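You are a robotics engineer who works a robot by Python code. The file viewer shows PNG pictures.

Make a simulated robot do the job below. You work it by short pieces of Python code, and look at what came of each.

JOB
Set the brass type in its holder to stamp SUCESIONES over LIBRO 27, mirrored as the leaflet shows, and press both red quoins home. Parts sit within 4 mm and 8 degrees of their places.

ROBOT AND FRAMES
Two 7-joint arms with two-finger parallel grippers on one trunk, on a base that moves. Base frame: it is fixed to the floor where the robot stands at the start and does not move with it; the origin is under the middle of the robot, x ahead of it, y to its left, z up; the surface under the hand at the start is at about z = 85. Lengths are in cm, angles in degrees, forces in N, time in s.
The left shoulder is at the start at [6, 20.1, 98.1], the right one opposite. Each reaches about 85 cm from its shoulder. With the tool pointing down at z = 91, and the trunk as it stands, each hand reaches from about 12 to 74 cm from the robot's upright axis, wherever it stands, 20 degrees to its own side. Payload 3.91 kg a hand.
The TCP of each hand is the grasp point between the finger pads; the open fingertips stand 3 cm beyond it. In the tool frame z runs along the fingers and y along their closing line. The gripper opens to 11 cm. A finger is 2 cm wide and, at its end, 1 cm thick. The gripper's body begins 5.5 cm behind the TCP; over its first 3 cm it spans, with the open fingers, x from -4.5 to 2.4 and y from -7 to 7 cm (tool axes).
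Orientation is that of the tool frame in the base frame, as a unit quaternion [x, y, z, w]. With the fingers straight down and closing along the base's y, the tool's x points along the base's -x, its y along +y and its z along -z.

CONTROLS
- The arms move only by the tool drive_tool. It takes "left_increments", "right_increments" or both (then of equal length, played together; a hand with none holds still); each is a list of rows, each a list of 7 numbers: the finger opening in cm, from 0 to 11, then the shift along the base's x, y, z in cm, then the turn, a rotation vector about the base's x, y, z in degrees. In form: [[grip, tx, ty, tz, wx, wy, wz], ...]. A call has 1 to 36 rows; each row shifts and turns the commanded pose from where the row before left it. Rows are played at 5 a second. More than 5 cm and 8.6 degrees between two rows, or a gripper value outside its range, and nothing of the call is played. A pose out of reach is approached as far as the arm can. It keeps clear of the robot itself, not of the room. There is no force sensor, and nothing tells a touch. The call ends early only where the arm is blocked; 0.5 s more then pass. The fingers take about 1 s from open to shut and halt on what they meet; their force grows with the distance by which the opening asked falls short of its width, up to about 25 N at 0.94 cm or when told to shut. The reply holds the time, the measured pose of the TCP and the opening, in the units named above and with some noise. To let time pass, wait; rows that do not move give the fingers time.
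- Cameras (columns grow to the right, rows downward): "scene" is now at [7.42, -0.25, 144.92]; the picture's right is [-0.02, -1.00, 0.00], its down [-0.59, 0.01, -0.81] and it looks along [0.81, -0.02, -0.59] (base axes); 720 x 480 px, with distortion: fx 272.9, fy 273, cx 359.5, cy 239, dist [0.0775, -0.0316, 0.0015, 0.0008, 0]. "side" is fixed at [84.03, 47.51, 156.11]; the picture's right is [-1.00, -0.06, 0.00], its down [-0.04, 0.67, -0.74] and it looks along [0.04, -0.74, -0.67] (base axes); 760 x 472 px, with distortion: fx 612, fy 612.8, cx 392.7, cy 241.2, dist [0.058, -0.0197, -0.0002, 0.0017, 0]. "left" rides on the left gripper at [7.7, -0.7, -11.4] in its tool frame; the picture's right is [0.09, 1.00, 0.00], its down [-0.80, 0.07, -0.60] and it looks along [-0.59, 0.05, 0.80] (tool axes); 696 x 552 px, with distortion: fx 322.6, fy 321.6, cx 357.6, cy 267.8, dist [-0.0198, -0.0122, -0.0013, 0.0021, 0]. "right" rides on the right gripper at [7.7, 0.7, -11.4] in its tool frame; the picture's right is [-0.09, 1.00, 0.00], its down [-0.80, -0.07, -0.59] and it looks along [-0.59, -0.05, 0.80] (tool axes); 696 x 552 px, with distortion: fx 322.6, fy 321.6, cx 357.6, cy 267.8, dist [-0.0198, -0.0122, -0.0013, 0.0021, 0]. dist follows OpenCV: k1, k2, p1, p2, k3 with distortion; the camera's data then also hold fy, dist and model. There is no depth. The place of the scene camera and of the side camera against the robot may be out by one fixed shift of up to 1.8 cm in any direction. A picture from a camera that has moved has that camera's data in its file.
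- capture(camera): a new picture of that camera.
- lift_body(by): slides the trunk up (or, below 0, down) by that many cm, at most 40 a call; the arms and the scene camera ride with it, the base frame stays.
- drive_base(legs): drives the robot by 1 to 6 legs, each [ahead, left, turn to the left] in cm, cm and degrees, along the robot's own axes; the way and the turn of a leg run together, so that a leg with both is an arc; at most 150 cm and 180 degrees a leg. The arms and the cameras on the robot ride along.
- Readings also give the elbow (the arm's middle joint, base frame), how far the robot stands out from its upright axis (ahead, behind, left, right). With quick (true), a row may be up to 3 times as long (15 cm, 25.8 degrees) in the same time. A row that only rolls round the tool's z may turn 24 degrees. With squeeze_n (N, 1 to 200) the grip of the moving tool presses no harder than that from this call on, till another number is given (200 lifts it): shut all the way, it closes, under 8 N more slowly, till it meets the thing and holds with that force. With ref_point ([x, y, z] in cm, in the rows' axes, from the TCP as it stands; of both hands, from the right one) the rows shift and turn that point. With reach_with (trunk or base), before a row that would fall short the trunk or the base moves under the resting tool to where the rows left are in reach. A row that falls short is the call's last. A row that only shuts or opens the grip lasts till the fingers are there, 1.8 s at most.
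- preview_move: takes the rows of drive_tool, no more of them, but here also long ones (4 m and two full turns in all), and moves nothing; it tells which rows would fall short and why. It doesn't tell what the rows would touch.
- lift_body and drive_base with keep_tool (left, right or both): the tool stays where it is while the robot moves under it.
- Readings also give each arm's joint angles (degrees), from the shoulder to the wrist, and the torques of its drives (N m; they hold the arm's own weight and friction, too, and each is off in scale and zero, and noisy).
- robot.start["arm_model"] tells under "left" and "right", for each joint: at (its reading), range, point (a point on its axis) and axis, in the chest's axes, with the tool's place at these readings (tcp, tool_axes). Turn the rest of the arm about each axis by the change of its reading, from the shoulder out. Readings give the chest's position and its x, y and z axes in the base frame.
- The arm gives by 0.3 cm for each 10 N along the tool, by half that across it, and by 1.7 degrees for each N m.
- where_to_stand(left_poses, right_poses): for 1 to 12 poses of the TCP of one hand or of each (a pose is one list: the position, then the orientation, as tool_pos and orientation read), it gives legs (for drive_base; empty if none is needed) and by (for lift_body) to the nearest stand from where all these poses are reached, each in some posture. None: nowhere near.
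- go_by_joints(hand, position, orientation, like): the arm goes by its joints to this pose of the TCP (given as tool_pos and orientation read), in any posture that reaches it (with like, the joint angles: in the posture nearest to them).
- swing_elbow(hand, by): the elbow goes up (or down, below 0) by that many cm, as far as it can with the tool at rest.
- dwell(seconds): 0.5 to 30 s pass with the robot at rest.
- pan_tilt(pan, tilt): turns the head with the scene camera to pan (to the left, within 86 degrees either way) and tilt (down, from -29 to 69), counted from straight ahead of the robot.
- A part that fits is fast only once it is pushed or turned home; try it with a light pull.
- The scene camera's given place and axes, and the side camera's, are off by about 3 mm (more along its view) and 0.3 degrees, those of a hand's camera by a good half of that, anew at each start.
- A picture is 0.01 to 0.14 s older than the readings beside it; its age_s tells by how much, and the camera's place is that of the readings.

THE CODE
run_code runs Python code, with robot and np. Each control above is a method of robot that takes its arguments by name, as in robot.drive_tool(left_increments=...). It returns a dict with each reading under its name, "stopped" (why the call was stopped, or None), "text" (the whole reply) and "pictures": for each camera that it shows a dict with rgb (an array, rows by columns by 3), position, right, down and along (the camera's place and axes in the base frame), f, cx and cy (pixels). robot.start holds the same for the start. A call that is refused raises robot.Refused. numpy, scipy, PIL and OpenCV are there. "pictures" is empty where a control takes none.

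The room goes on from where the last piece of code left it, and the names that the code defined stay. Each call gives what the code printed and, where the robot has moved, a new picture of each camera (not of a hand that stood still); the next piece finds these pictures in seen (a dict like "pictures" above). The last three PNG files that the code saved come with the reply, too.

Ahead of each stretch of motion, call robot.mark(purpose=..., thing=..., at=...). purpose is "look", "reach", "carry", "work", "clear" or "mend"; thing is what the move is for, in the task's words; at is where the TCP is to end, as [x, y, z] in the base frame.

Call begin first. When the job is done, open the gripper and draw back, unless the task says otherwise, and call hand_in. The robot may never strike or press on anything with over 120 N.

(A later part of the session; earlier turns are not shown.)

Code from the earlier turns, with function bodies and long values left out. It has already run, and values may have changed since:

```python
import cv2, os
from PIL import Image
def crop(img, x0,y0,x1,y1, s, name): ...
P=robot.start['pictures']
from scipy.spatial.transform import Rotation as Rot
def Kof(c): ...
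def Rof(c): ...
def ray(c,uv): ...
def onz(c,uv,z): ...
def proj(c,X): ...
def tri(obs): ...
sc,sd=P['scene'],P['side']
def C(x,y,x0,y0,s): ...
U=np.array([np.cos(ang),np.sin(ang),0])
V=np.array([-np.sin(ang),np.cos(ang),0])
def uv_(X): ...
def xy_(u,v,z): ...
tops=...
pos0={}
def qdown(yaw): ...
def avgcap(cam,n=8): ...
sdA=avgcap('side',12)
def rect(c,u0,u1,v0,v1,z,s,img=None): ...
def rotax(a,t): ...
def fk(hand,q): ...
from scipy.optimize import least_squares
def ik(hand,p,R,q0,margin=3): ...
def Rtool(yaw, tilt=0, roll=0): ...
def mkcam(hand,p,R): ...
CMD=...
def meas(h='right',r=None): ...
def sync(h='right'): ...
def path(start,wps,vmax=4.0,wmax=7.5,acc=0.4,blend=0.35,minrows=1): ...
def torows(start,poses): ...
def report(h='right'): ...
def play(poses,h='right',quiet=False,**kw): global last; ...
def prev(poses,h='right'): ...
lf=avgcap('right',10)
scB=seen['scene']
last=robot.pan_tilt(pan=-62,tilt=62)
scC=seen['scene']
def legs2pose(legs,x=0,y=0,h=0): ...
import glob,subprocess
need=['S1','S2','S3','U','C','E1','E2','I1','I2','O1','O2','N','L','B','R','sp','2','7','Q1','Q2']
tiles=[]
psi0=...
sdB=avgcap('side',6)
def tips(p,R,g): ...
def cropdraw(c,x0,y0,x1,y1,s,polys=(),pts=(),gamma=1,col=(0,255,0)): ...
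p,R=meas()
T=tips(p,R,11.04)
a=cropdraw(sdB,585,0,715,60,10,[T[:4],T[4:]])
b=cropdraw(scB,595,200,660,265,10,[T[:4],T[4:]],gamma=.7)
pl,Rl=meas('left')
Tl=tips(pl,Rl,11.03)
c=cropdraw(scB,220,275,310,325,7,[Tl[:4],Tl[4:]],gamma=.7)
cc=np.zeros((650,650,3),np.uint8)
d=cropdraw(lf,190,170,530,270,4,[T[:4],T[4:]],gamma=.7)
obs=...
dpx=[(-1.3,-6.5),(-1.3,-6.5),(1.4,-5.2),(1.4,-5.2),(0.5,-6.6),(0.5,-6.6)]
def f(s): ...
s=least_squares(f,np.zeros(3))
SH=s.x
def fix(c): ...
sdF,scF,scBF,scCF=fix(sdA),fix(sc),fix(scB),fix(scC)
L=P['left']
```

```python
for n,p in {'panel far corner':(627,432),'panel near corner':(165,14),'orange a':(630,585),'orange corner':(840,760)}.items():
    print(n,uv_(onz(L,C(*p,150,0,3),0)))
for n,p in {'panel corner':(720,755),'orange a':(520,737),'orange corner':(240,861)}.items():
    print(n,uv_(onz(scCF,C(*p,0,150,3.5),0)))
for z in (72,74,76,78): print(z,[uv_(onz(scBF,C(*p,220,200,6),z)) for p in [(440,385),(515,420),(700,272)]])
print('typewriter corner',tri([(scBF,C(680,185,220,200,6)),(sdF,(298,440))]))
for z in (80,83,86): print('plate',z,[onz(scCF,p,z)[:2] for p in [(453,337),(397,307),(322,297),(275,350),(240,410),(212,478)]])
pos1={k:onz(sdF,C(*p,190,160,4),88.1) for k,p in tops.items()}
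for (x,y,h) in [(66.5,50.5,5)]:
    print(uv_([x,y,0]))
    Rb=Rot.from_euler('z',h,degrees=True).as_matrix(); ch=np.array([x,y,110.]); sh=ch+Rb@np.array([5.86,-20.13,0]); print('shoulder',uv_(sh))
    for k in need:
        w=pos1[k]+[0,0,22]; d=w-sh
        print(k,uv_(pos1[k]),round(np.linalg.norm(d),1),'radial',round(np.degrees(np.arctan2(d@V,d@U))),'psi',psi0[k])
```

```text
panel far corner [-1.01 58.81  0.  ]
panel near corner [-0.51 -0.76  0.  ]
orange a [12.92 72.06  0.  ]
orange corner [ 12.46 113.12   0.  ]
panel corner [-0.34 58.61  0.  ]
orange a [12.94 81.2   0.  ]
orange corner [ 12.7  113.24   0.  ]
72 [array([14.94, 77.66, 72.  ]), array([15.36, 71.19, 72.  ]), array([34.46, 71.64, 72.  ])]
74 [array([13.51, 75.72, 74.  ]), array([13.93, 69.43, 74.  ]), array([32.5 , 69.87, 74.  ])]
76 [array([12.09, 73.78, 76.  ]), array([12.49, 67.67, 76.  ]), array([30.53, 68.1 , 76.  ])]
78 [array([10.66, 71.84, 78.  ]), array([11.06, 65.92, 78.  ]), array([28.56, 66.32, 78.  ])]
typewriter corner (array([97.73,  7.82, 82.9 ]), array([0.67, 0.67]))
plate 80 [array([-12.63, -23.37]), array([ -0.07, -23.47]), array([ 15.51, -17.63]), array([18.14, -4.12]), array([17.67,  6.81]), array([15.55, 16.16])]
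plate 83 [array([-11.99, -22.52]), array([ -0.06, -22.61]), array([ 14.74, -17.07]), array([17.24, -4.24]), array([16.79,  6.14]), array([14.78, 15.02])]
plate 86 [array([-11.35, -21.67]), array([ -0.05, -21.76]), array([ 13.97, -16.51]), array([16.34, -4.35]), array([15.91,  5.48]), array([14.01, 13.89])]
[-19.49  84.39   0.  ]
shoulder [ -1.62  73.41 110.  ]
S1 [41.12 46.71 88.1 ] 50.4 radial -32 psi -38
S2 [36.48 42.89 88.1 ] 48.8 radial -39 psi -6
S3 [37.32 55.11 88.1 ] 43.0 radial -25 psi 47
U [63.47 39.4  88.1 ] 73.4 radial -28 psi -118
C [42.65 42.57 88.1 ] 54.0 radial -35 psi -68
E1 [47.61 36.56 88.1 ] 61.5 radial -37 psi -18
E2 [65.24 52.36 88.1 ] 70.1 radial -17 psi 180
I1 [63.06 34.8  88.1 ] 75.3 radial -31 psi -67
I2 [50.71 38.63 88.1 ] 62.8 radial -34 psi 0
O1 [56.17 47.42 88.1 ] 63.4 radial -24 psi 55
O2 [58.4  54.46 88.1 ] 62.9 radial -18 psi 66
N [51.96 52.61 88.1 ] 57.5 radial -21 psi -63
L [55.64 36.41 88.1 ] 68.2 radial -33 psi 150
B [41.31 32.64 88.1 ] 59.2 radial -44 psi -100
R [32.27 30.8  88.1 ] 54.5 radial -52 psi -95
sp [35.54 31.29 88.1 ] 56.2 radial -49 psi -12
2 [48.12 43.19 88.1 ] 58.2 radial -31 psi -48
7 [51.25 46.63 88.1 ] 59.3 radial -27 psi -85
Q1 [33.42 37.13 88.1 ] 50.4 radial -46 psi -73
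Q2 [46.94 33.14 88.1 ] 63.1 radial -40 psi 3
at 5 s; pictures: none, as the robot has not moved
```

```python
goal=np.array([66.5,50.5]); via=xy_(-36,72,0)[:2]; print(via)
def circ(c,r=29,z=0): a=np.linspace(0,2*np.pi,60); return np.c_[c[0]+r*np.cos(a),c[1]+r*np.sin(a),np.full(60,z)]
def drawfloor(c):
    im=(255*(c['rgb']/255.)**.7).astype(np.uint8).copy()
    for cc in [via*t for t in (0.25,.5,.75,1)]+[(via+goal)/2,goal]:
        X=circ(cc); Y=(X-c['position'])@Rof(c); ok=(Y[:,2]>0)&(np.hypot(Y[:,0],Y[:,1])<1.6*Y[:,2])
        for p in proj(c,X)[ok]: cv2.circle(im,(int(p[0]),int(p[1])),1,(0,255,0),-1)
    return im
Image.fromarray(np.vstack([drawfloor(scBF),drawfloor(scCF)])).save('a.png')
Rb=Rot.from_euler('z',3,degrees=True).as_matrix(); ch=np.array([66.5,50.5,111.])
q=np.array(last['right_joint angles'])
for name,p,az in [('S2',pos1['S2']+[0,0,1.6],-6),('slot1',xy_(21,48,90),-3.5),('slot11',xy_(7,49,90),-3.5),('b9',xy_(8,44,90),-3.5),('slot1 rev',xy_(21,48,90),176.5),('R',pos1['R']+[0,0,1.6],-95),('O1',pos1['O1']+[0,0,1.6],55)]:
    q1,e=ik('right',Rb.T@(p-ch),Rb.T@Rtool(az-37.2),np.array([60,30,0,80,0,60,0.]))
    print(name,q1,round(e,2),'elbow',uv_(ch+Rb@fk('right',q1)[2][3]))
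```

```text
[45.86 50.62]
S2 [ 77.08  31.97  -0.46  82.9   -5.76  45.7  -27.9 ] 0.0 elbow [ 17.95  55.34 132.  ]
slot1 [ 86.87  15.93  -0.37 117.42  -2.1   26.65 -41.79] 0.0 elbow [ 11.16  57.94 138.39]
slot11 [117.03  10.72   7.1  134.11  18.64  17.21 -83.52] 0.0 elbow [  6.52  58.21 140.31]
b9 [116.94  14.57   5.4  124.22  15.11  23.3  -81.17] 0.0 elbow [  6.86  56.28 139.16]
slot1 rev [ 45.72  22.59 -49.85 117.41  34.42  31.26 106.27] 0.0 elbow [ 17.43  63.78 137.18]
R [ 81.81  39.7  -16.62  67.    14.01  54.91  36.23] 0.0 elbow [ 19.04  52.62 128.14]
O1 [ 63.04  60.95   2.72  24.87 -12.02  76.59 -75.9 ] 0.0 elbow [ 27.82  58.24 117.44]
at 5 s; pictures: a.png
```

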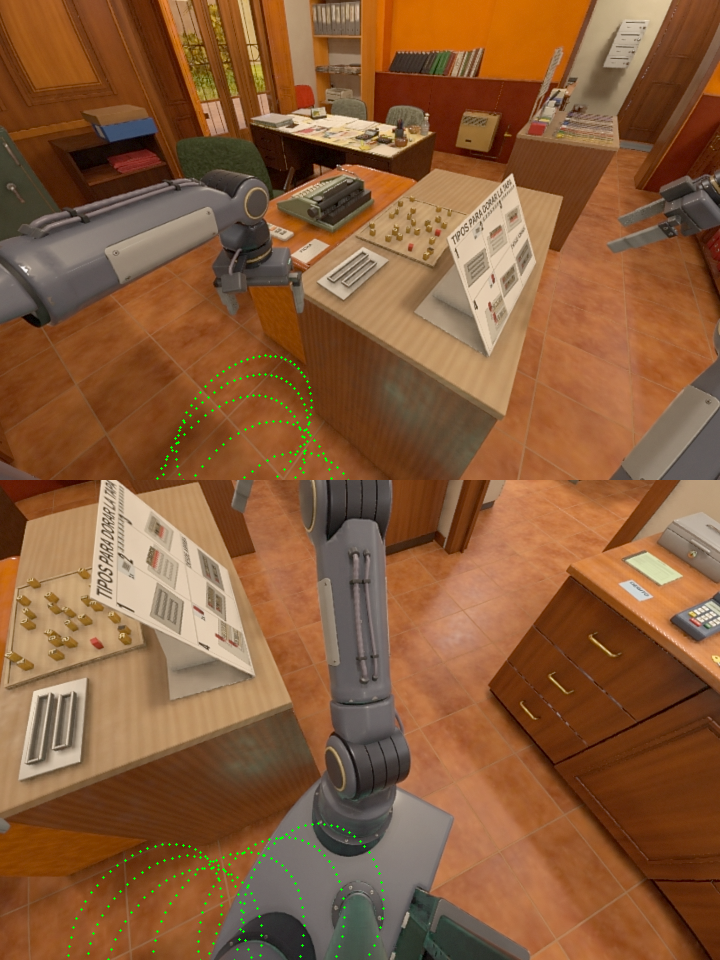

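```python
robot.mark(purpose='reach',thing='brass type S (drive to the working stand)',at=[float(x) for x in pos1['S2']+[0,0,1.6]])
last=robot.lift_body(by=13)
print(last['stopped'],last['right_tool_pos'],last['chest position'])
last=robot.drive_base(legs=[[45.5,50.6,0]])
print(last['text'])
```

```text
None [49.35, -51.77, 128.02] [0.25, -0.1, 110.99]
t: 11.0
left_tool_pos: [86.87, 65.76, 118.89]
left_orientation: [-0.003, 1.0, 0.001, -0.001]
left_finger_gap: 11.03
left_joint angles: [-17.1, 12.6, 4.2, 91.6, -19.7, 83.8, 24.8]
left_joint torques: [-3.78, -7.68, 1.91, -6.24, -0.21, -0.03, -0.07]
left_elbow: [58.96, 78.89, 142.89]
right_tool_pos: [94.87, -2.19, 128.06]
right_orientation: [-0.364, 0.881, 0.117, 0.279]
right_finger_gap: 11.04
right_joint angles: [35.1, 29.1, -4.5, 30.0, 22.5, 104.1, -79.0]
right_joint torques: [-4.65, -15.45, 0.99, -6.44, 0.67, -0.02, 0.03]
right_elbow: [65.13, 10.4, 135.51]
trunk travel left (down, up): [-55.4, 3.6]
robot x, y, heading: [45.52, 49.27, 0.2]
stands out: [55.5, 28.7, 36.5, 66.5]
chest position: [45.71, 49.23, 110.97]
chest axes: [[1.0, 0.0042, -0.0013], [-0.0042, 1.0, 0.0012], [0.0013, -0.0012, 1.0]]
head pan, tilt: [-61.9, 62.0]
at 11 s; pictures: scene, right, left, side
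```

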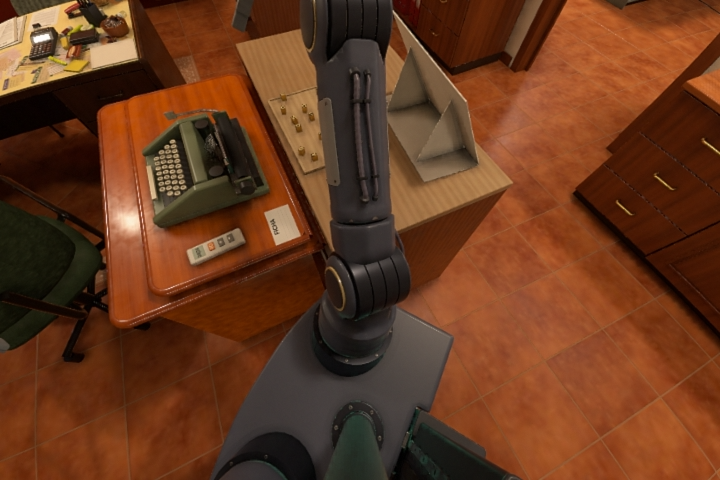

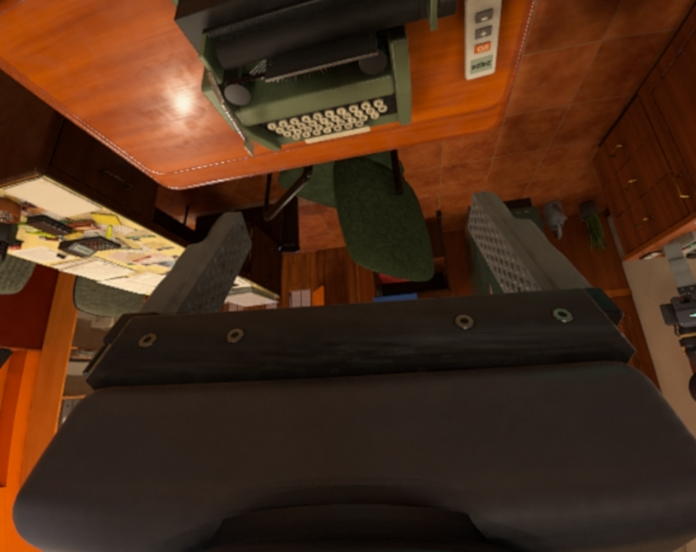

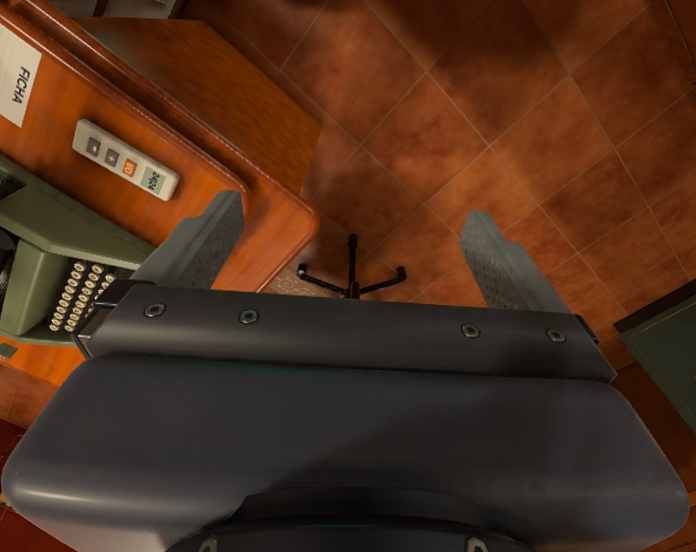

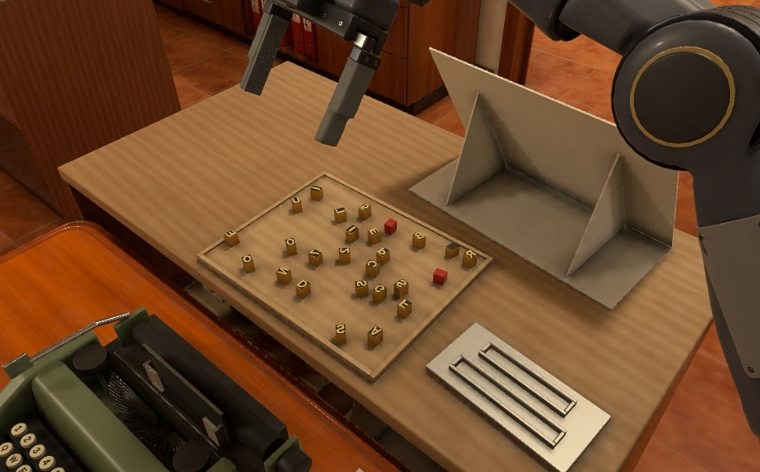

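```python
scD=fix(seen['scene']); L2=seen['left']; sdC=seen['side']; pC,RC=meas()
X,res=tri([(scD,(112,324)),(L2,(319,222))]); print('top corner',uv_(X),res)
print('edge',[uv_(onz(scD,p,X[2])) for p in [(130,327),(220,287),(310,250)]],[uv_(onz(L2,p,X[2])) for p in [(305,203),(180,110),(60,25)]])
print('panel',[uv_(onz(L2,p,0)) for p in [(322,127),(200,19)]])
```

```text
top corner [  8.36 118.    77.03] [0.6 0.6]
edge [array([  6.27, 114.03,  77.03]), array([ 7.41, 91.34, 77.03]), array([ 7.83, 64.53, 77.03])] [array([  6.38, 113.74,  77.03]), array([ 6.94, 90.17, 77.03]), array([ 7.84, 71.95, 77.03])]
panel [array([ 12.42, 113.8 ,   0.  ]), array([12.99, 62.91,  0.  ])]
at 11 s; pictures: none, as the robot has not moved
```

```python
last=robot.drive_base(legs=[[20.8,1.8,0]])
print(last['text']); sync('right'); sync('left')
print(uv_(last['chest position']))
```

```text
t: 13.0
left_tool_pos: [108.35, 67.69, 118.71]
left_orientation: [-0.003, 1.0, 0.001, -0.002]
left_finger_gap: 11.03
left_joint angles: [-17.1, 12.7, 4.2, 91.5, -19.7, 83.8, 24.7]
left_joint torques: [-3.93, -8.69, 1.96, -5.86, -0.08, 0.03, -0.06]
left_elbow: [79.83, 80.46, 142.84]
right_tool_pos: [116.3, -0.46, 128.0]
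right_orientation: [-0.365, 0.881, 0.118, 0.278]
right_finger_gap: 11.04
right_joint angles: [35.0, 29.2, -4.5, 29.9, 22.5, 104.2, -79.0]
right_joint torques: [-4.11, -16.43, 0.92, -6.25, 0.62, -0.08, -0.04]
right_elbow: [86.66, 11.93, 135.61]
trunk travel left (down, up): [-55.4, 3.6]
robot x, y, heading: [66.98, 51.02, -0.1]
stands out: [55.7, 28.7, 36.5, 66.4]
chest position: [67.13, 51.21, 111.15]
chest axes: [[1.0, 0.0029, -0.0021], [-0.0029, 1.0, 0.0009], [0.0021, -0.0009, 1.0]]
head pan, tilt: [-61.9, 62.0]
[-19.41  85.34 111.15]
at 13 s; pictures: scene, right, left, side
```

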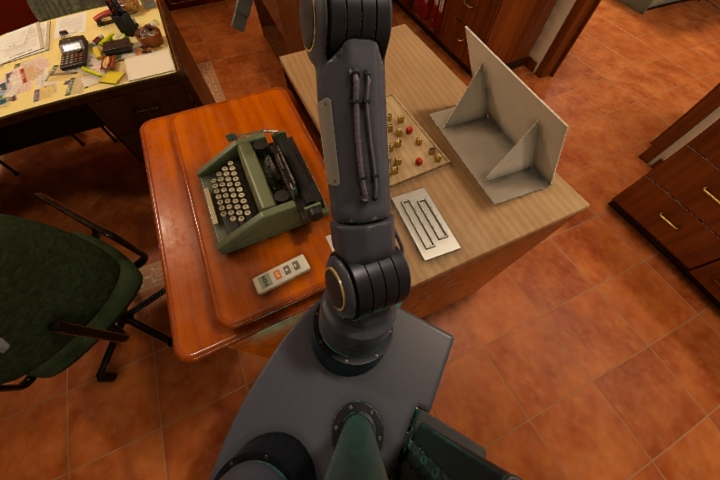

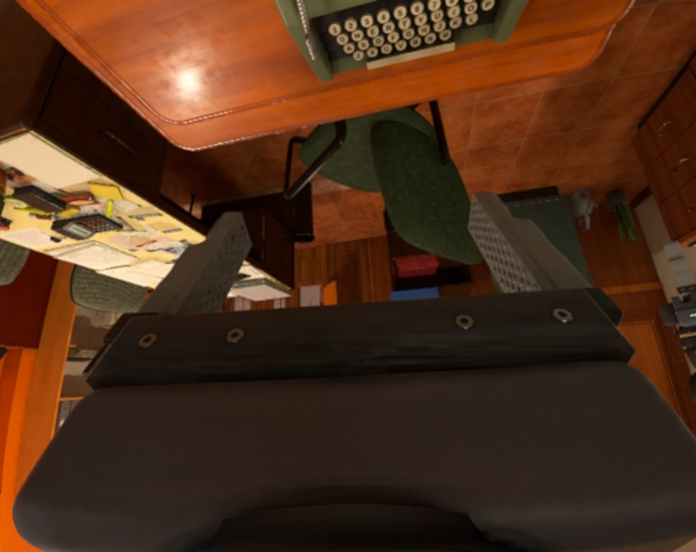

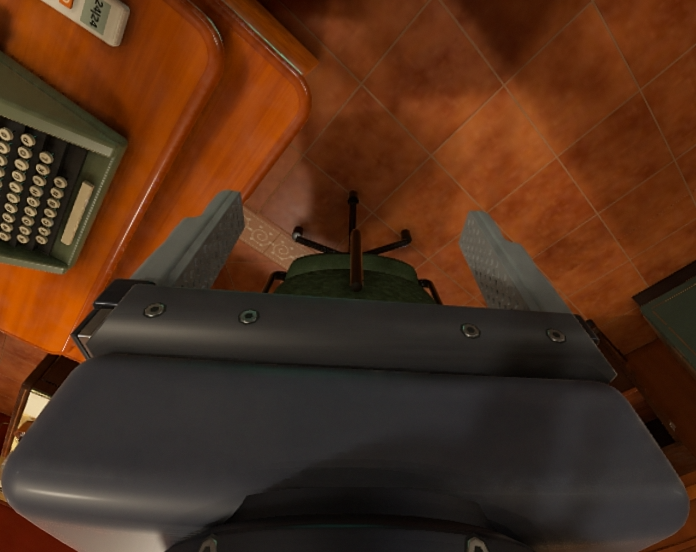

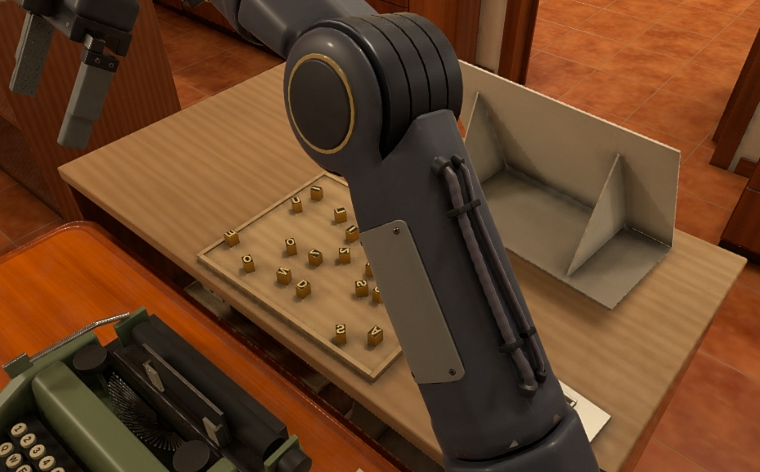

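```python
A0=-37.2
def RT(az,tilt=0,roll=0): return Rtool(az+A0,tilt,roll)
ps=path(CMD['right'],[(xy_(41.5,46,109),RT(-4),9.0)])
print(len(ps)); r=prev(ps)
robot.mark(purpose='reach',thing='brass type S',at=[float(x) for x in pos1['S2']+[0,0,1.6]])
play(ps); print(last['right_elbow'],uv_(last['right_elbow']))
SHOTS=[]
def shot(tag,n=6):
    c=avgcap('right',n); c['tag']=tag; c['p'],c['R']=meas(); c['gap']=last['right_finger_gap']; c['cmd']=[x if np.isscalar(x) else x.copy() for x in CMD['right']]; c['t']=last['t']; del c['rgbf']
    SHOTS.append(c); return c
h0=shot('survey')
crop(h0['rgb'],120,0,600,320,3,'a.png')
```

```text
14
every row is in reach
t 16.3 stopped None | pos [ 91.72 -16.79 109.24] uv [ 41.29  46.04 109.24] err [-0.15  0.16  0.24] rot err [0.15 0.07 0.09] gap 9.03 
  q [45.1, 22.0, -29.6, 65.7, 4.3, 75.9, -30.1] tq [-2.89, -15.04, -0.73, -6.25, -0.1, -0.06, -0.05] chest z 111.06
[81.97, 12.09, 137.52] [ 16.06  63.15 137.52]
at 16 s; pictures: scene, right, side, a.png
```

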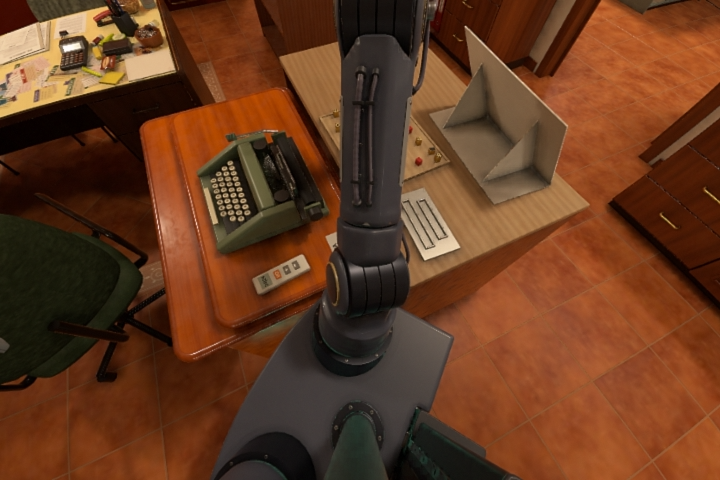

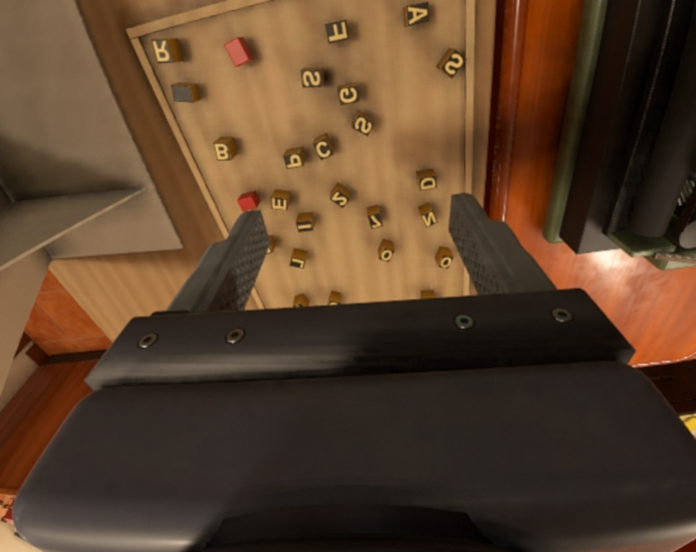

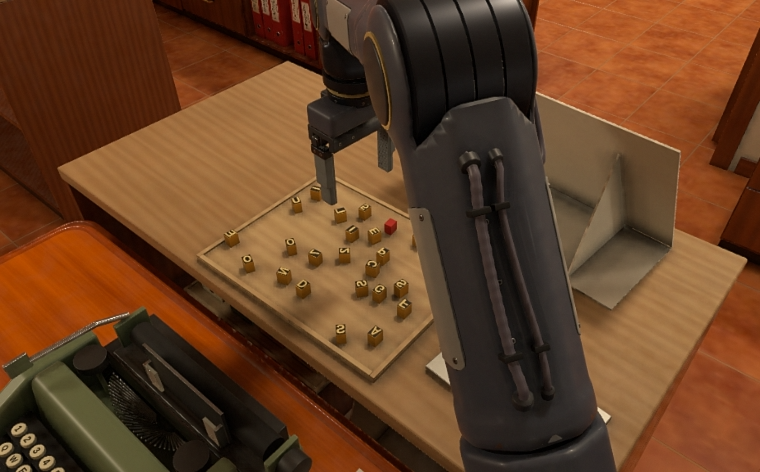

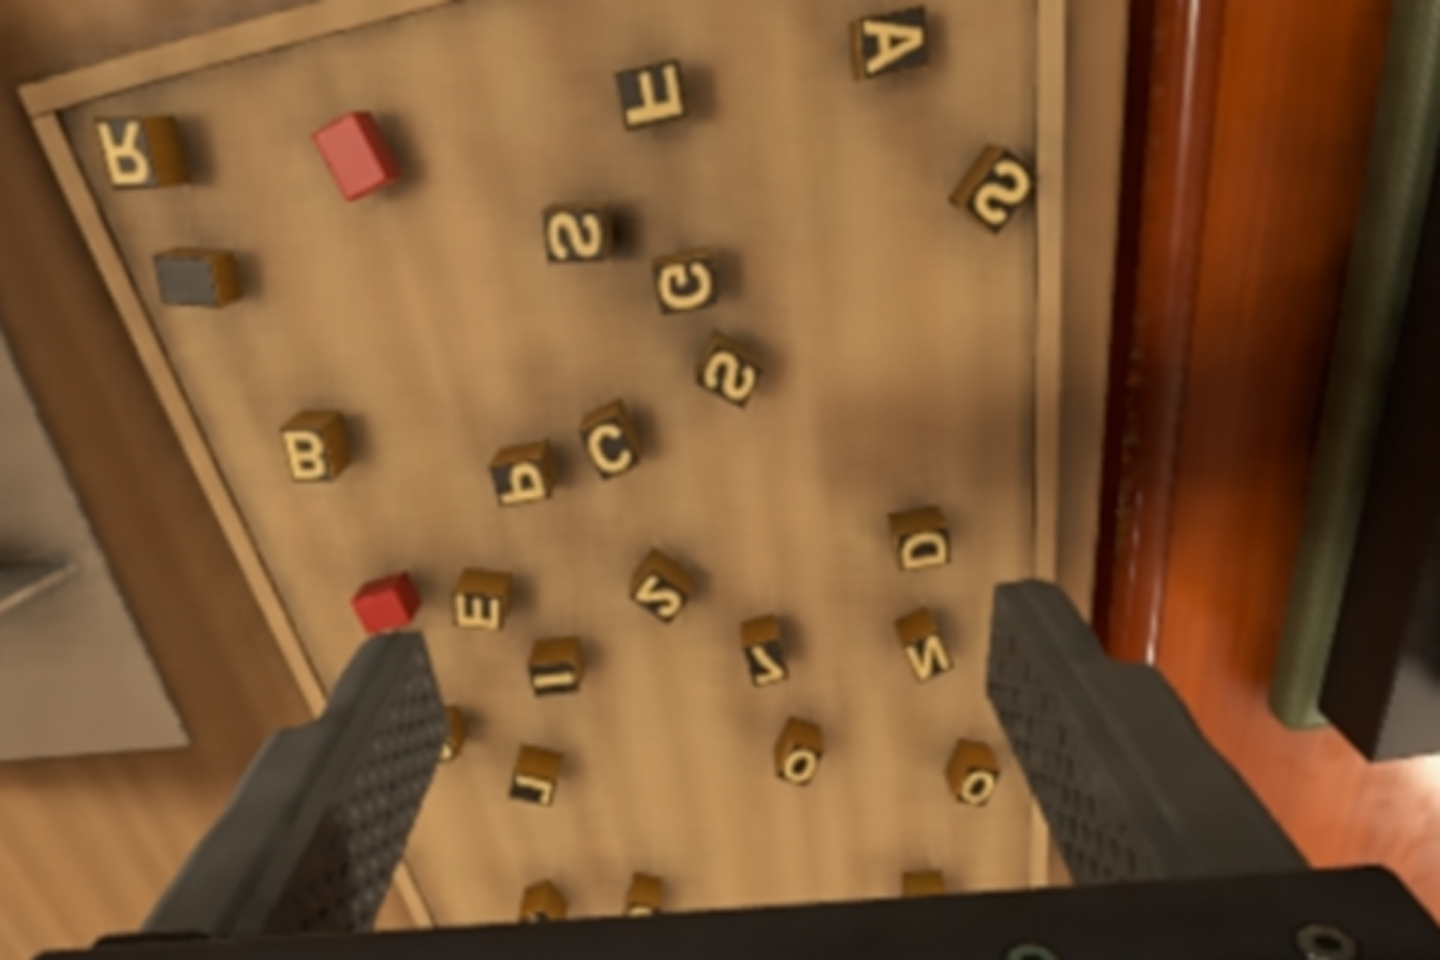

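```python
hp={'R':(124,153),'sp':(187,279),'Q1':(348,157),'F':(653,96),'A':(893,42),'S3':(1001,192),'S2':(575,235),'G':(685,287),'S1':(729,377),'C':(608,449),'P':(521,484),'B':(307,456),'Q2':(383,610),'E1':(478,611),'2':(660,598),'I2':(553,677),'7':(766,667),'D':(924,551),'N':(928,660),'O1':(799,767),'O2':(977,786),'L':(533,789)}
for k,p in hp.items():
    X,res=tri([(sdF,C(*tops[k],190,160,4)),(h0,C(*p,120,0,3))]); print(k,uv_(X),res, uv_(pos1[k])[:2])
im=rect(h0,29,62,27,59,88.1,36); Image.fromarray(im).save('a.png')
```

```text
R [32.11 30.73 88.29] [0.21 0.21] [32.27 30.8 ]
sp [35.53 30.94 87.99] [0.23 0.23] [35.54 31.29]
Q1 [33.37 36.9  88.02] [0.18 0.18] [33.42 37.13]
F [33.38 45.67 88.16] [0.11 0.11] [33.5 45.7]
A [33.23 52.22 88.26] [0.14 0.14] [33.43 52.2 ]
S3 [37.19 55.1  88.15] [0.11 0.11] [37.32 55.11]
S2 [36.36 42.79 88.12] [0.15 0.15] [36.48 42.89]
G [38.24 45.72 88.07] [0.13 0.13] [38.32 45.82]
S1 [40.99 46.66 88.11] [0.13 0.13] [41.12 46.71]
C [42.64 42.37 87.93] [0.15 0.15] [42.65 42.57]
P [43.25 39.18 87.98] [0.1 0.1] [43.25 39.34]
B [41.18 32.5  88.13] [0.19 0.19] [41.31 32.64]
Q2 [46.98 32.9  87.91] [0.13 0.13] [46.94 33.14]
E1 [47.59 36.37 87.95] [0.15 0.15] [47.61 36.56]
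2 [48.12 43.04 87.94] [0.11 0.11] [48.12 43.19]
I2 [50.81 38.34 87.78] [0.16 0.16] [50.71 38.63]
7 [51.49 46.44 87.83] [0.01 0.01] [51.25 46.63]
D [47.71 52.53 88.06] [0.04 0.04] [47.73 52.55]
N [52.07 52.54 87.98] [0. 0.] [51.96 52.61]
O1 [56.38 47.22 87.79] [0.05 0.05] [56.17 47.42]
O2 [58.38 54.41 88.  ] [0.08 0.08] [58.4  54.46]
L [55.83 36.11 87.75] [0.11 0.11] [55.64 36.41]
at 16 s; pictures: a.png
```

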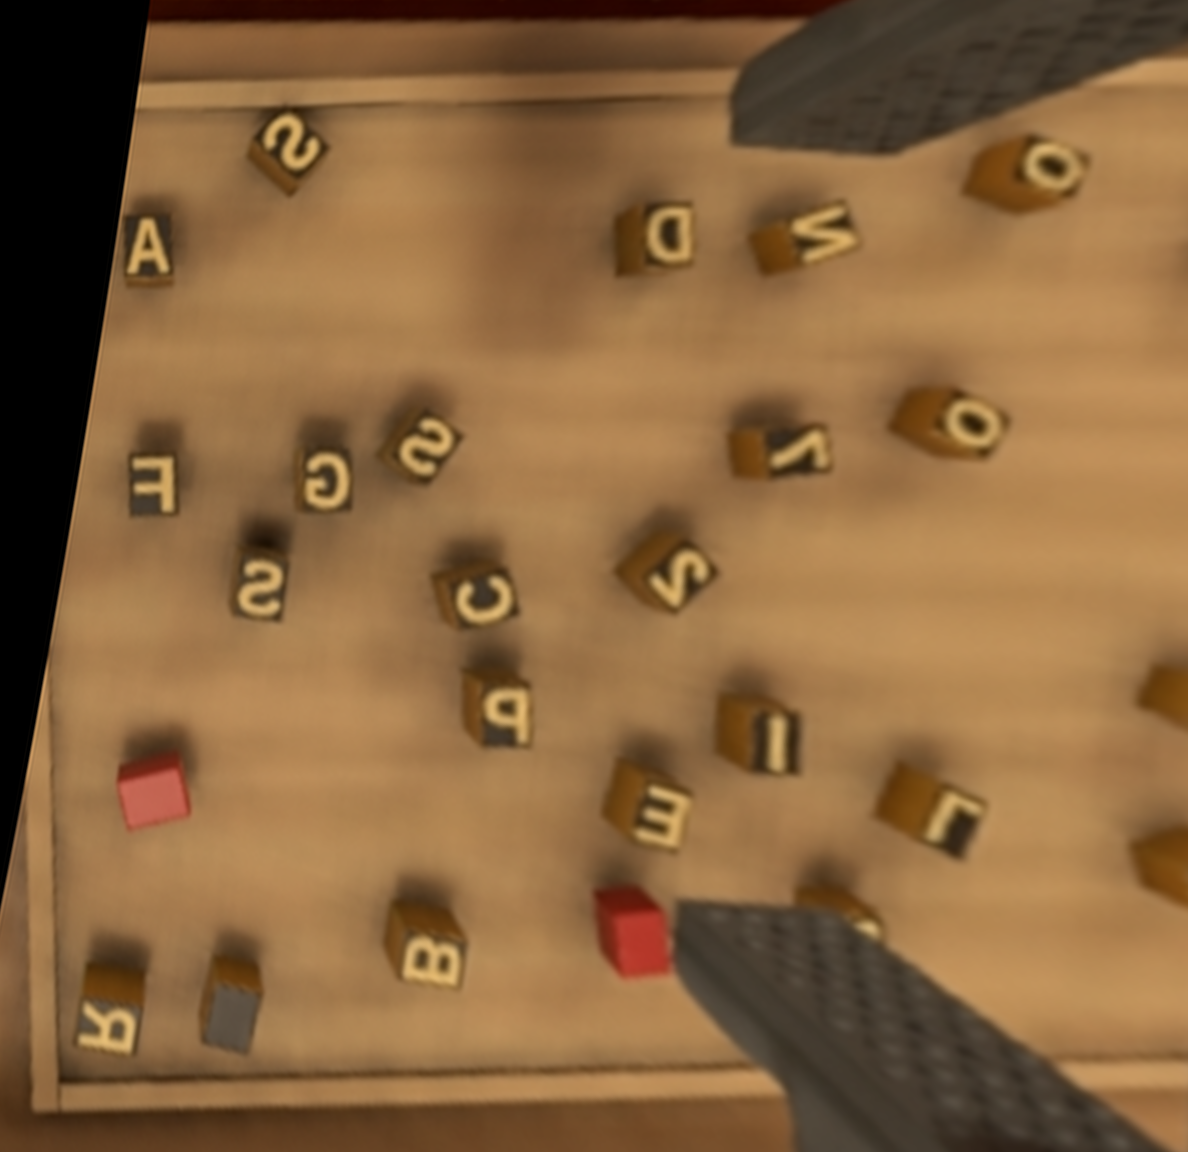

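```python
ps=path(CMD['right'],[(xy_(36.35,42.75,92.8),RT(-5.5),2.8)])
play(ps)
h1=shot('hover S2')
crop(h1['rgb'],200,60,520,300,4,'a.png')
im=rect(h1,31,45,35,51,88.0,70); Image.fromarray(im).save('b.png')
```

```text
t 18.0 stopped None | pos [ 85.53 -16.26  93.03] uv [36.03 42.72 93.03] err [-0.27  0.17  0.23] rot err [ 0.04  0.11 -0.12] gap 2.79 
  q [55.8, 30.4, -27.2, 82.7, 11.8, 50.2, -40.4] tq [-2.44, -15.97, -1.58, -4.86, -0.12, 0.0, 0.02] chest z 111.06
at 18 s; pictures: scene, right, side, a.png, b.png
```

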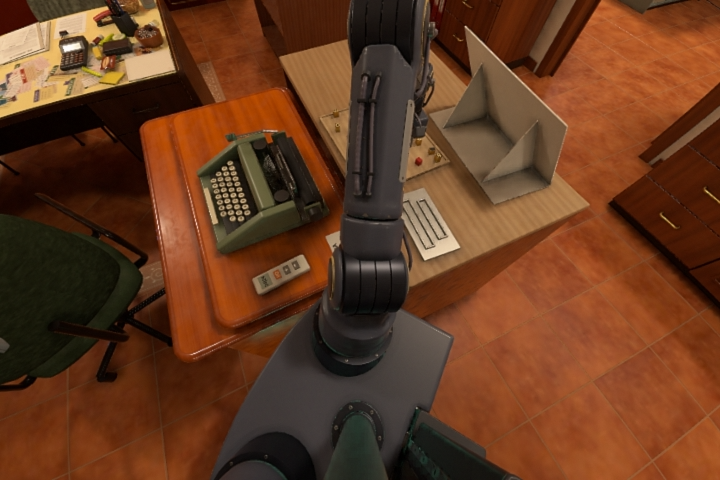

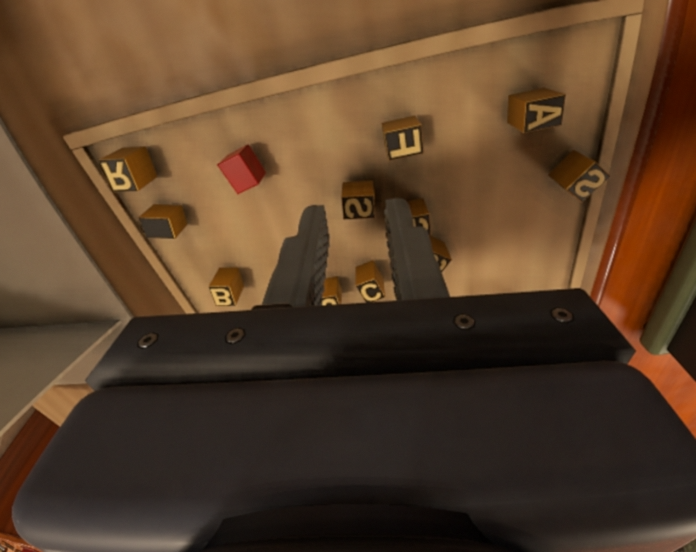

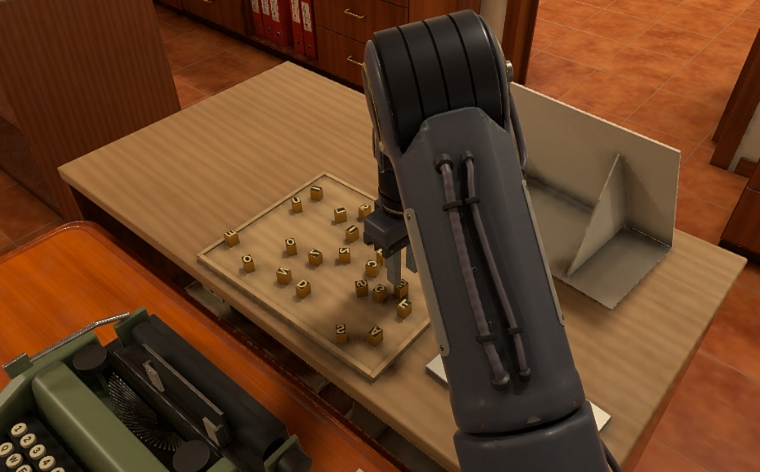

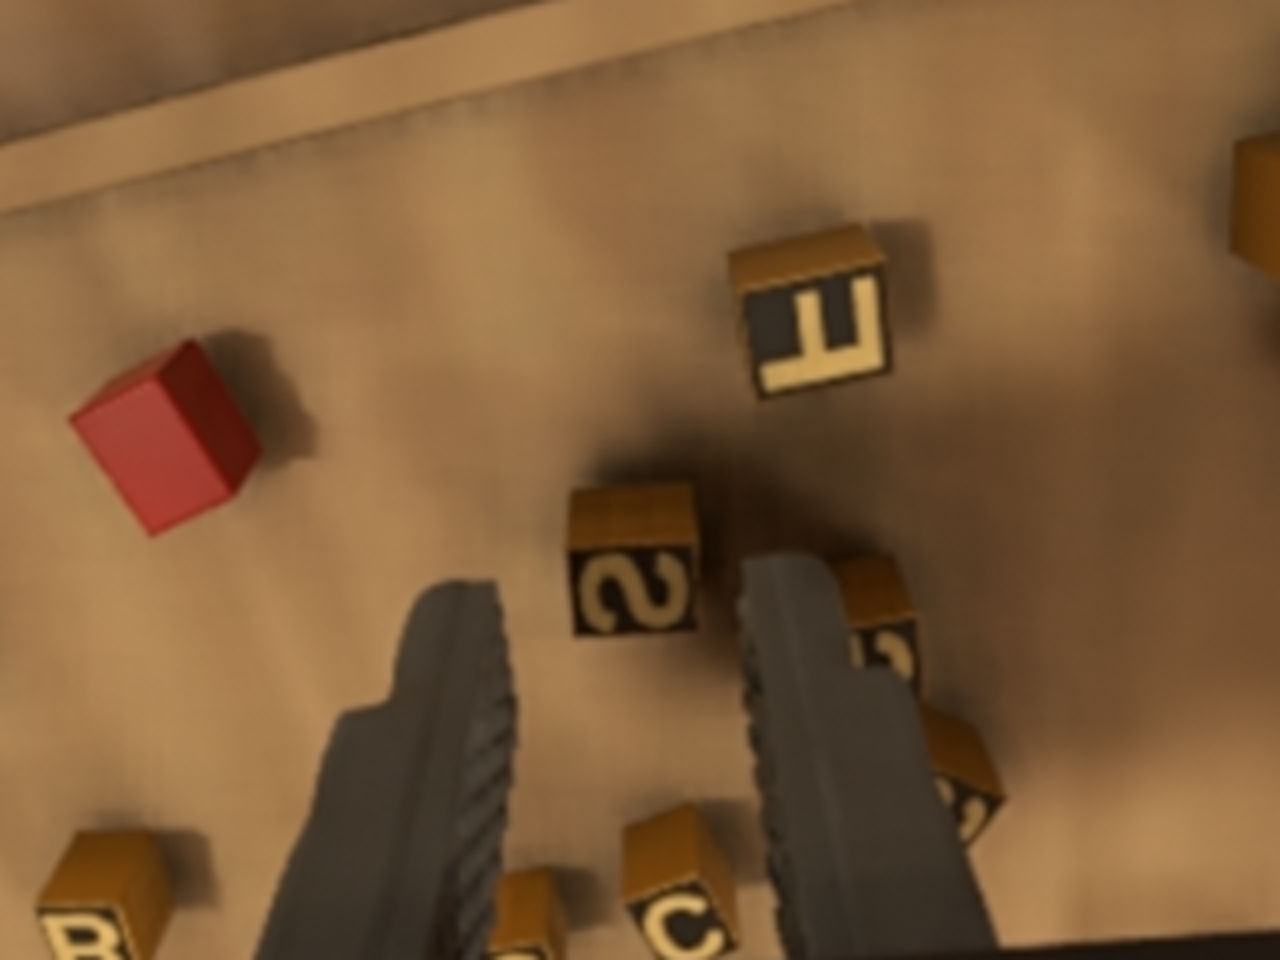

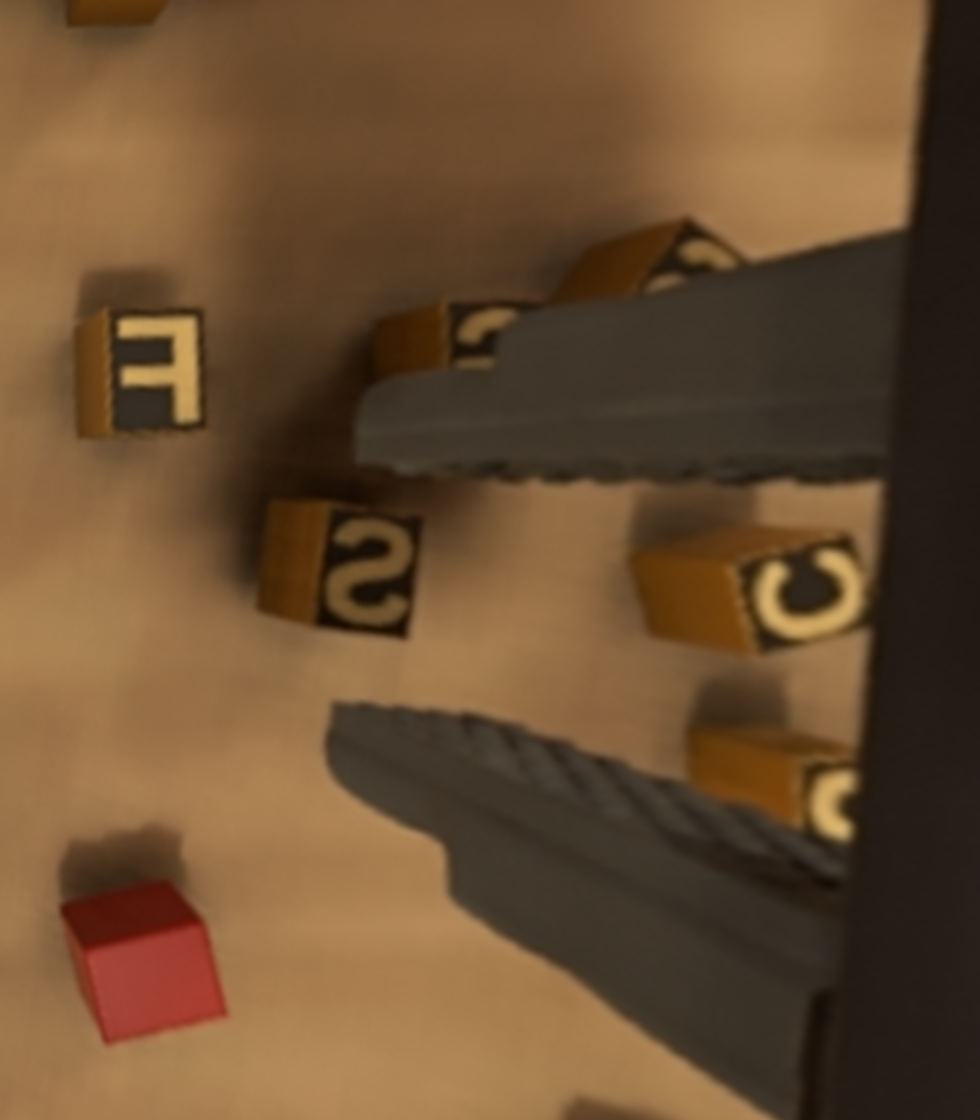

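```python
from scipy.ndimage import map_coordinates, gaussian_filter
Z=np.array([0,0,1.])
def Rz(a): return Rot.from_euler('z',a,degrees=True).as_matrix()
def boxpts(c,R,W,D,H):  # c top centre; R columns: width axis, glyph-up axis, up
    return np.array([c+R@np.array([sx*W/2,sy*D/2,-h*H]) for h in (0,1) for sx,sy in ((-1,-1),(1,-1),(1,1),(-1,1))])
FACES={'top':(0,1,2,3),'bot':(7,6,5,4),'-y':(0,4,5,1),'+x':(1,5,6,2),'+y':(2,6,7,3),'-x':(3,7,4,0)}
def visedges(Pts,cam,mincos=0.0):
    E={}
    for n,f in FACES.items():
        nn=np.cross(Pts[f[1]]-Pts[f[0]],Pts[f[2]]-Pts[f[1]]); nn/=np.linalg.norm(nn); d=cam-Pts[list(f)].mean(0)
        if nn@d/np.linalg.norm(d)>mincos:
            for i in range(4): e=tuple(sorted((f[i],f[(i+1)%4]))); E[e]=E.get(e,0)+1
    return E
def prep(c):
    if 'F' not in c:
        f=c['rgb'].astype(np.float32); c['F']=np.stack([gaussian_filter(f[...,k],0.5) for k in range(3)],0)
    return c['F']
def profile(c,pt,n,r,step=0.25):
    F=prep(c); t=np.arange(-r-1,r+1+1e-6,step)
    xy=pt[:,None,:]+t[None,:,None]*n[:,None,:]
    v=np.stack([map_coordinates(F[k],[xy[...,1],xy[...,0]],order=1,mode='nearest') for k in range(3)],-1)
    return t,v
def findedge(c,a,b,r,ns=7,t0=.15,t1=.85,sign=0,mask=None):
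    """offset (px) of the strongest colour edge near the 3D segment a-b, per sample"""
    ts=np.linspace(t0,t1,ns); X=a+ts[:,None]*(b-a); p=np.atleast_2d(proj(c,X)); d=np.atleast_2d(proj(c,X+0.01*(b-a)))-p
    d/=np.linalg.norm(d,axis=1,keepdims=True); n=np.c_[-d[:,1],d[:,0]]
    t,v=profile(c,p,n,r)
    dv=(v[:,4:]-v[:,:-4]); tt=t[2:-2]
    g=np.linalg.norm(dv,axis=2) if sign==0 else np.maximum(sign*dv.sum(2)/1.73,0)
    w=np.exp(-0.5*(tt/(r*0.9))**2)
    out=[]
    for i in range(ns):
        if not(3<p[i,0]<c['rgb'].shape[1]-3 and 3<p[i,1]<c['rgb'].shape[0]-3): continue
        if mask is not None and mask[int(round(p[i,1])),int(round(p[i,0]))]: continue
        gi=gaussian_filter(g[i],1.2); pk=[j for j in range(1,len(tt)-1) if gi[j]>=gi[j-1] and gi[j]>gi[j+1]]
        if not pk: continue
        j=max(pk,key=lambda j:gi[j]*w[j])
        if gi[j]<3: continue
        dd=0.5*(gi[j-1]-gi[j+1])/(gi[j-1]-2*gi[j]+gi[j+1]); off=tt[j]+dd*0.25
        out.append((ts[i],p[i]+off*n[i],n[i],gi[j]))
    return out
def fitedges(c,model,x0,edgesel,radii=(4,2.5,1.5,1.2),prior=None,mask=None,ns=7):
    x=np.array(x0,float)
    for r in radii:
        Pts=model(x); M=[]
        for e in edgesel(Pts):
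            for (t,p,n,g) in findedge(c,Pts[e[0]],Pts[e[1]],r,ns=ns,sign=(e[2] if len(e)>2 else 0),mask=mask): M.append((e[0],e[1],t,*p,*n,min(g,25)/25))
        M=np.array(M); i0=M[:,0].astype(int); i1=M[:,1].astype(int)
        def f(x):
            Q=model(x); X=Q[i0]+M[:,2:3]*(Q[i1]-Q[i0]); res=((proj(c,X)-M[:,3:5])*M[:,5:7]).sum(1)*np.sqrt(M[:,7])
            return res if prior is None else np.r_[res,prior(x)]
        s=least_squares(f,x,loss='soft_l1',f_scale=0.3); x=s.x
    return x,np.sqrt(np.mean(s.fun[:len(M)]**2)),M
def fingermask(c,pad=2):
    m=np.zeros(c['rgb'].shape[:2],np.uint8); g=c['gap']
    for s in (-1,1):
        for (z0,z1,th) in ((3.0,0.3,1.0),(0.3,-5,1.7)):
            X=np.array([c['p']+c['R']@np.array([x,s*(g/2+y),z]) for x in (-1,1) for y in (0.05,th) for z in (z0,z1)])
            cv2.fillConvexPoly(m,cv2.convexHull(np.round(proj(c,X)).astype(np.int32)),1)
    cv2.fillConvexPoly(m,np.array([[95,318],[610,285],[696,420],[696,552],[0,552],[0,480]]),1)
    return cv2.dilate(m,np.ones((2*pad+1,2*pad+1),np.uint8))>0
def drawfit(c,Pts,E,s=10,half=32,M=None,gamma=.7,ctr=None):
    q=np.atleast_2d(proj(c,Pts)); cx,cy=(q.mean(0) if ctr is None else np.array(ctr)).round().astype(int); x0=int(np.clip(cx-half,0,c['rgb'].shape[1]-2*half)); y0=int(np.clip(cy-half,0,c['rgb'].shape[0]-2*half))
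    im=cropdraw(c,x0,y0,x0+2*half,y0+2*half,s,gamma=gamma); f=lambda p:np.round(((p-[x0,y0]+.5)*s-.5)*16).astype(np.int32)
    for e in E:
        X=Pts[e[0]]+np.linspace(0,1,8)[:,None]*(Pts[e[1]]-Pts[e[0]]); cv2.polylines(im,[f(proj(c,X))],False,(0,255,0),1,cv2.LINE_AA,4)
    if M is not None:
        for m in M: cv2.circle(im,tuple(int(a) for a in f(m[3:5])),24,(255,0,255),-1,cv2.LINE_AA,4)
    return im
PC={k:np.r_[uv_(pos1[k])[:2]+[-0.08,-0.15],psi0[k]] for k in pos1}
mk=fingermask(h1); tiles=[]
for k in ['Q1','F','S2','A','R','sp','S3','B']:
    model=lambda x:boxpts(xy_(x[0],x[1],88.0),Rz(x[2]+A0),x[3],x[4],x[5])
    sel=lambda Q:list(visedges(Q,h1['position'],0.06))
    x,rms,M=fitedges(h1,model,[*PC[k],1.38,1.8,2.5],sel,mask=mk,radii=(5,3,2,1.5,1.2),prior=lambda x:(x[3:]-[1.38,1.8,2.5])*[2,2,.5])
    print(k,x,round(rms,2)); tiles.append(drawfit(h1,model(x),sel(model(x)),s=5,half=35,M=M))
Image.fromarray(np.vstack([np.hstack(tiles[:4]),np.hstack(tiles[4:])])).save('a.png')
```

```text
Q1 [ 33.23  36.94 -76.06   1.38   1.79   1.81] 0.31
F [33.21 45.63  2.41  1.23  1.65  2.36] 0.41
S2 [36.28 42.85 -6.83  1.36  1.82  2.2 ] 0.3
A [33.21 52.31 -1.51  1.2   1.61  3.15] 0.45
R [ 32.03  30.56 -99.19   1.35   1.82   2.18] 0.26
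sp [ 35.37  30.89 -12.36   1.29   1.91   1.91] 0.39
S3 [37.25 55.07 48.25  1.3   1.96  2.78] 0.42
B [ 41.08  32.44 -95.78   1.29   1.81   2.15] 0.59
at 18 s; pictures: a.png
```

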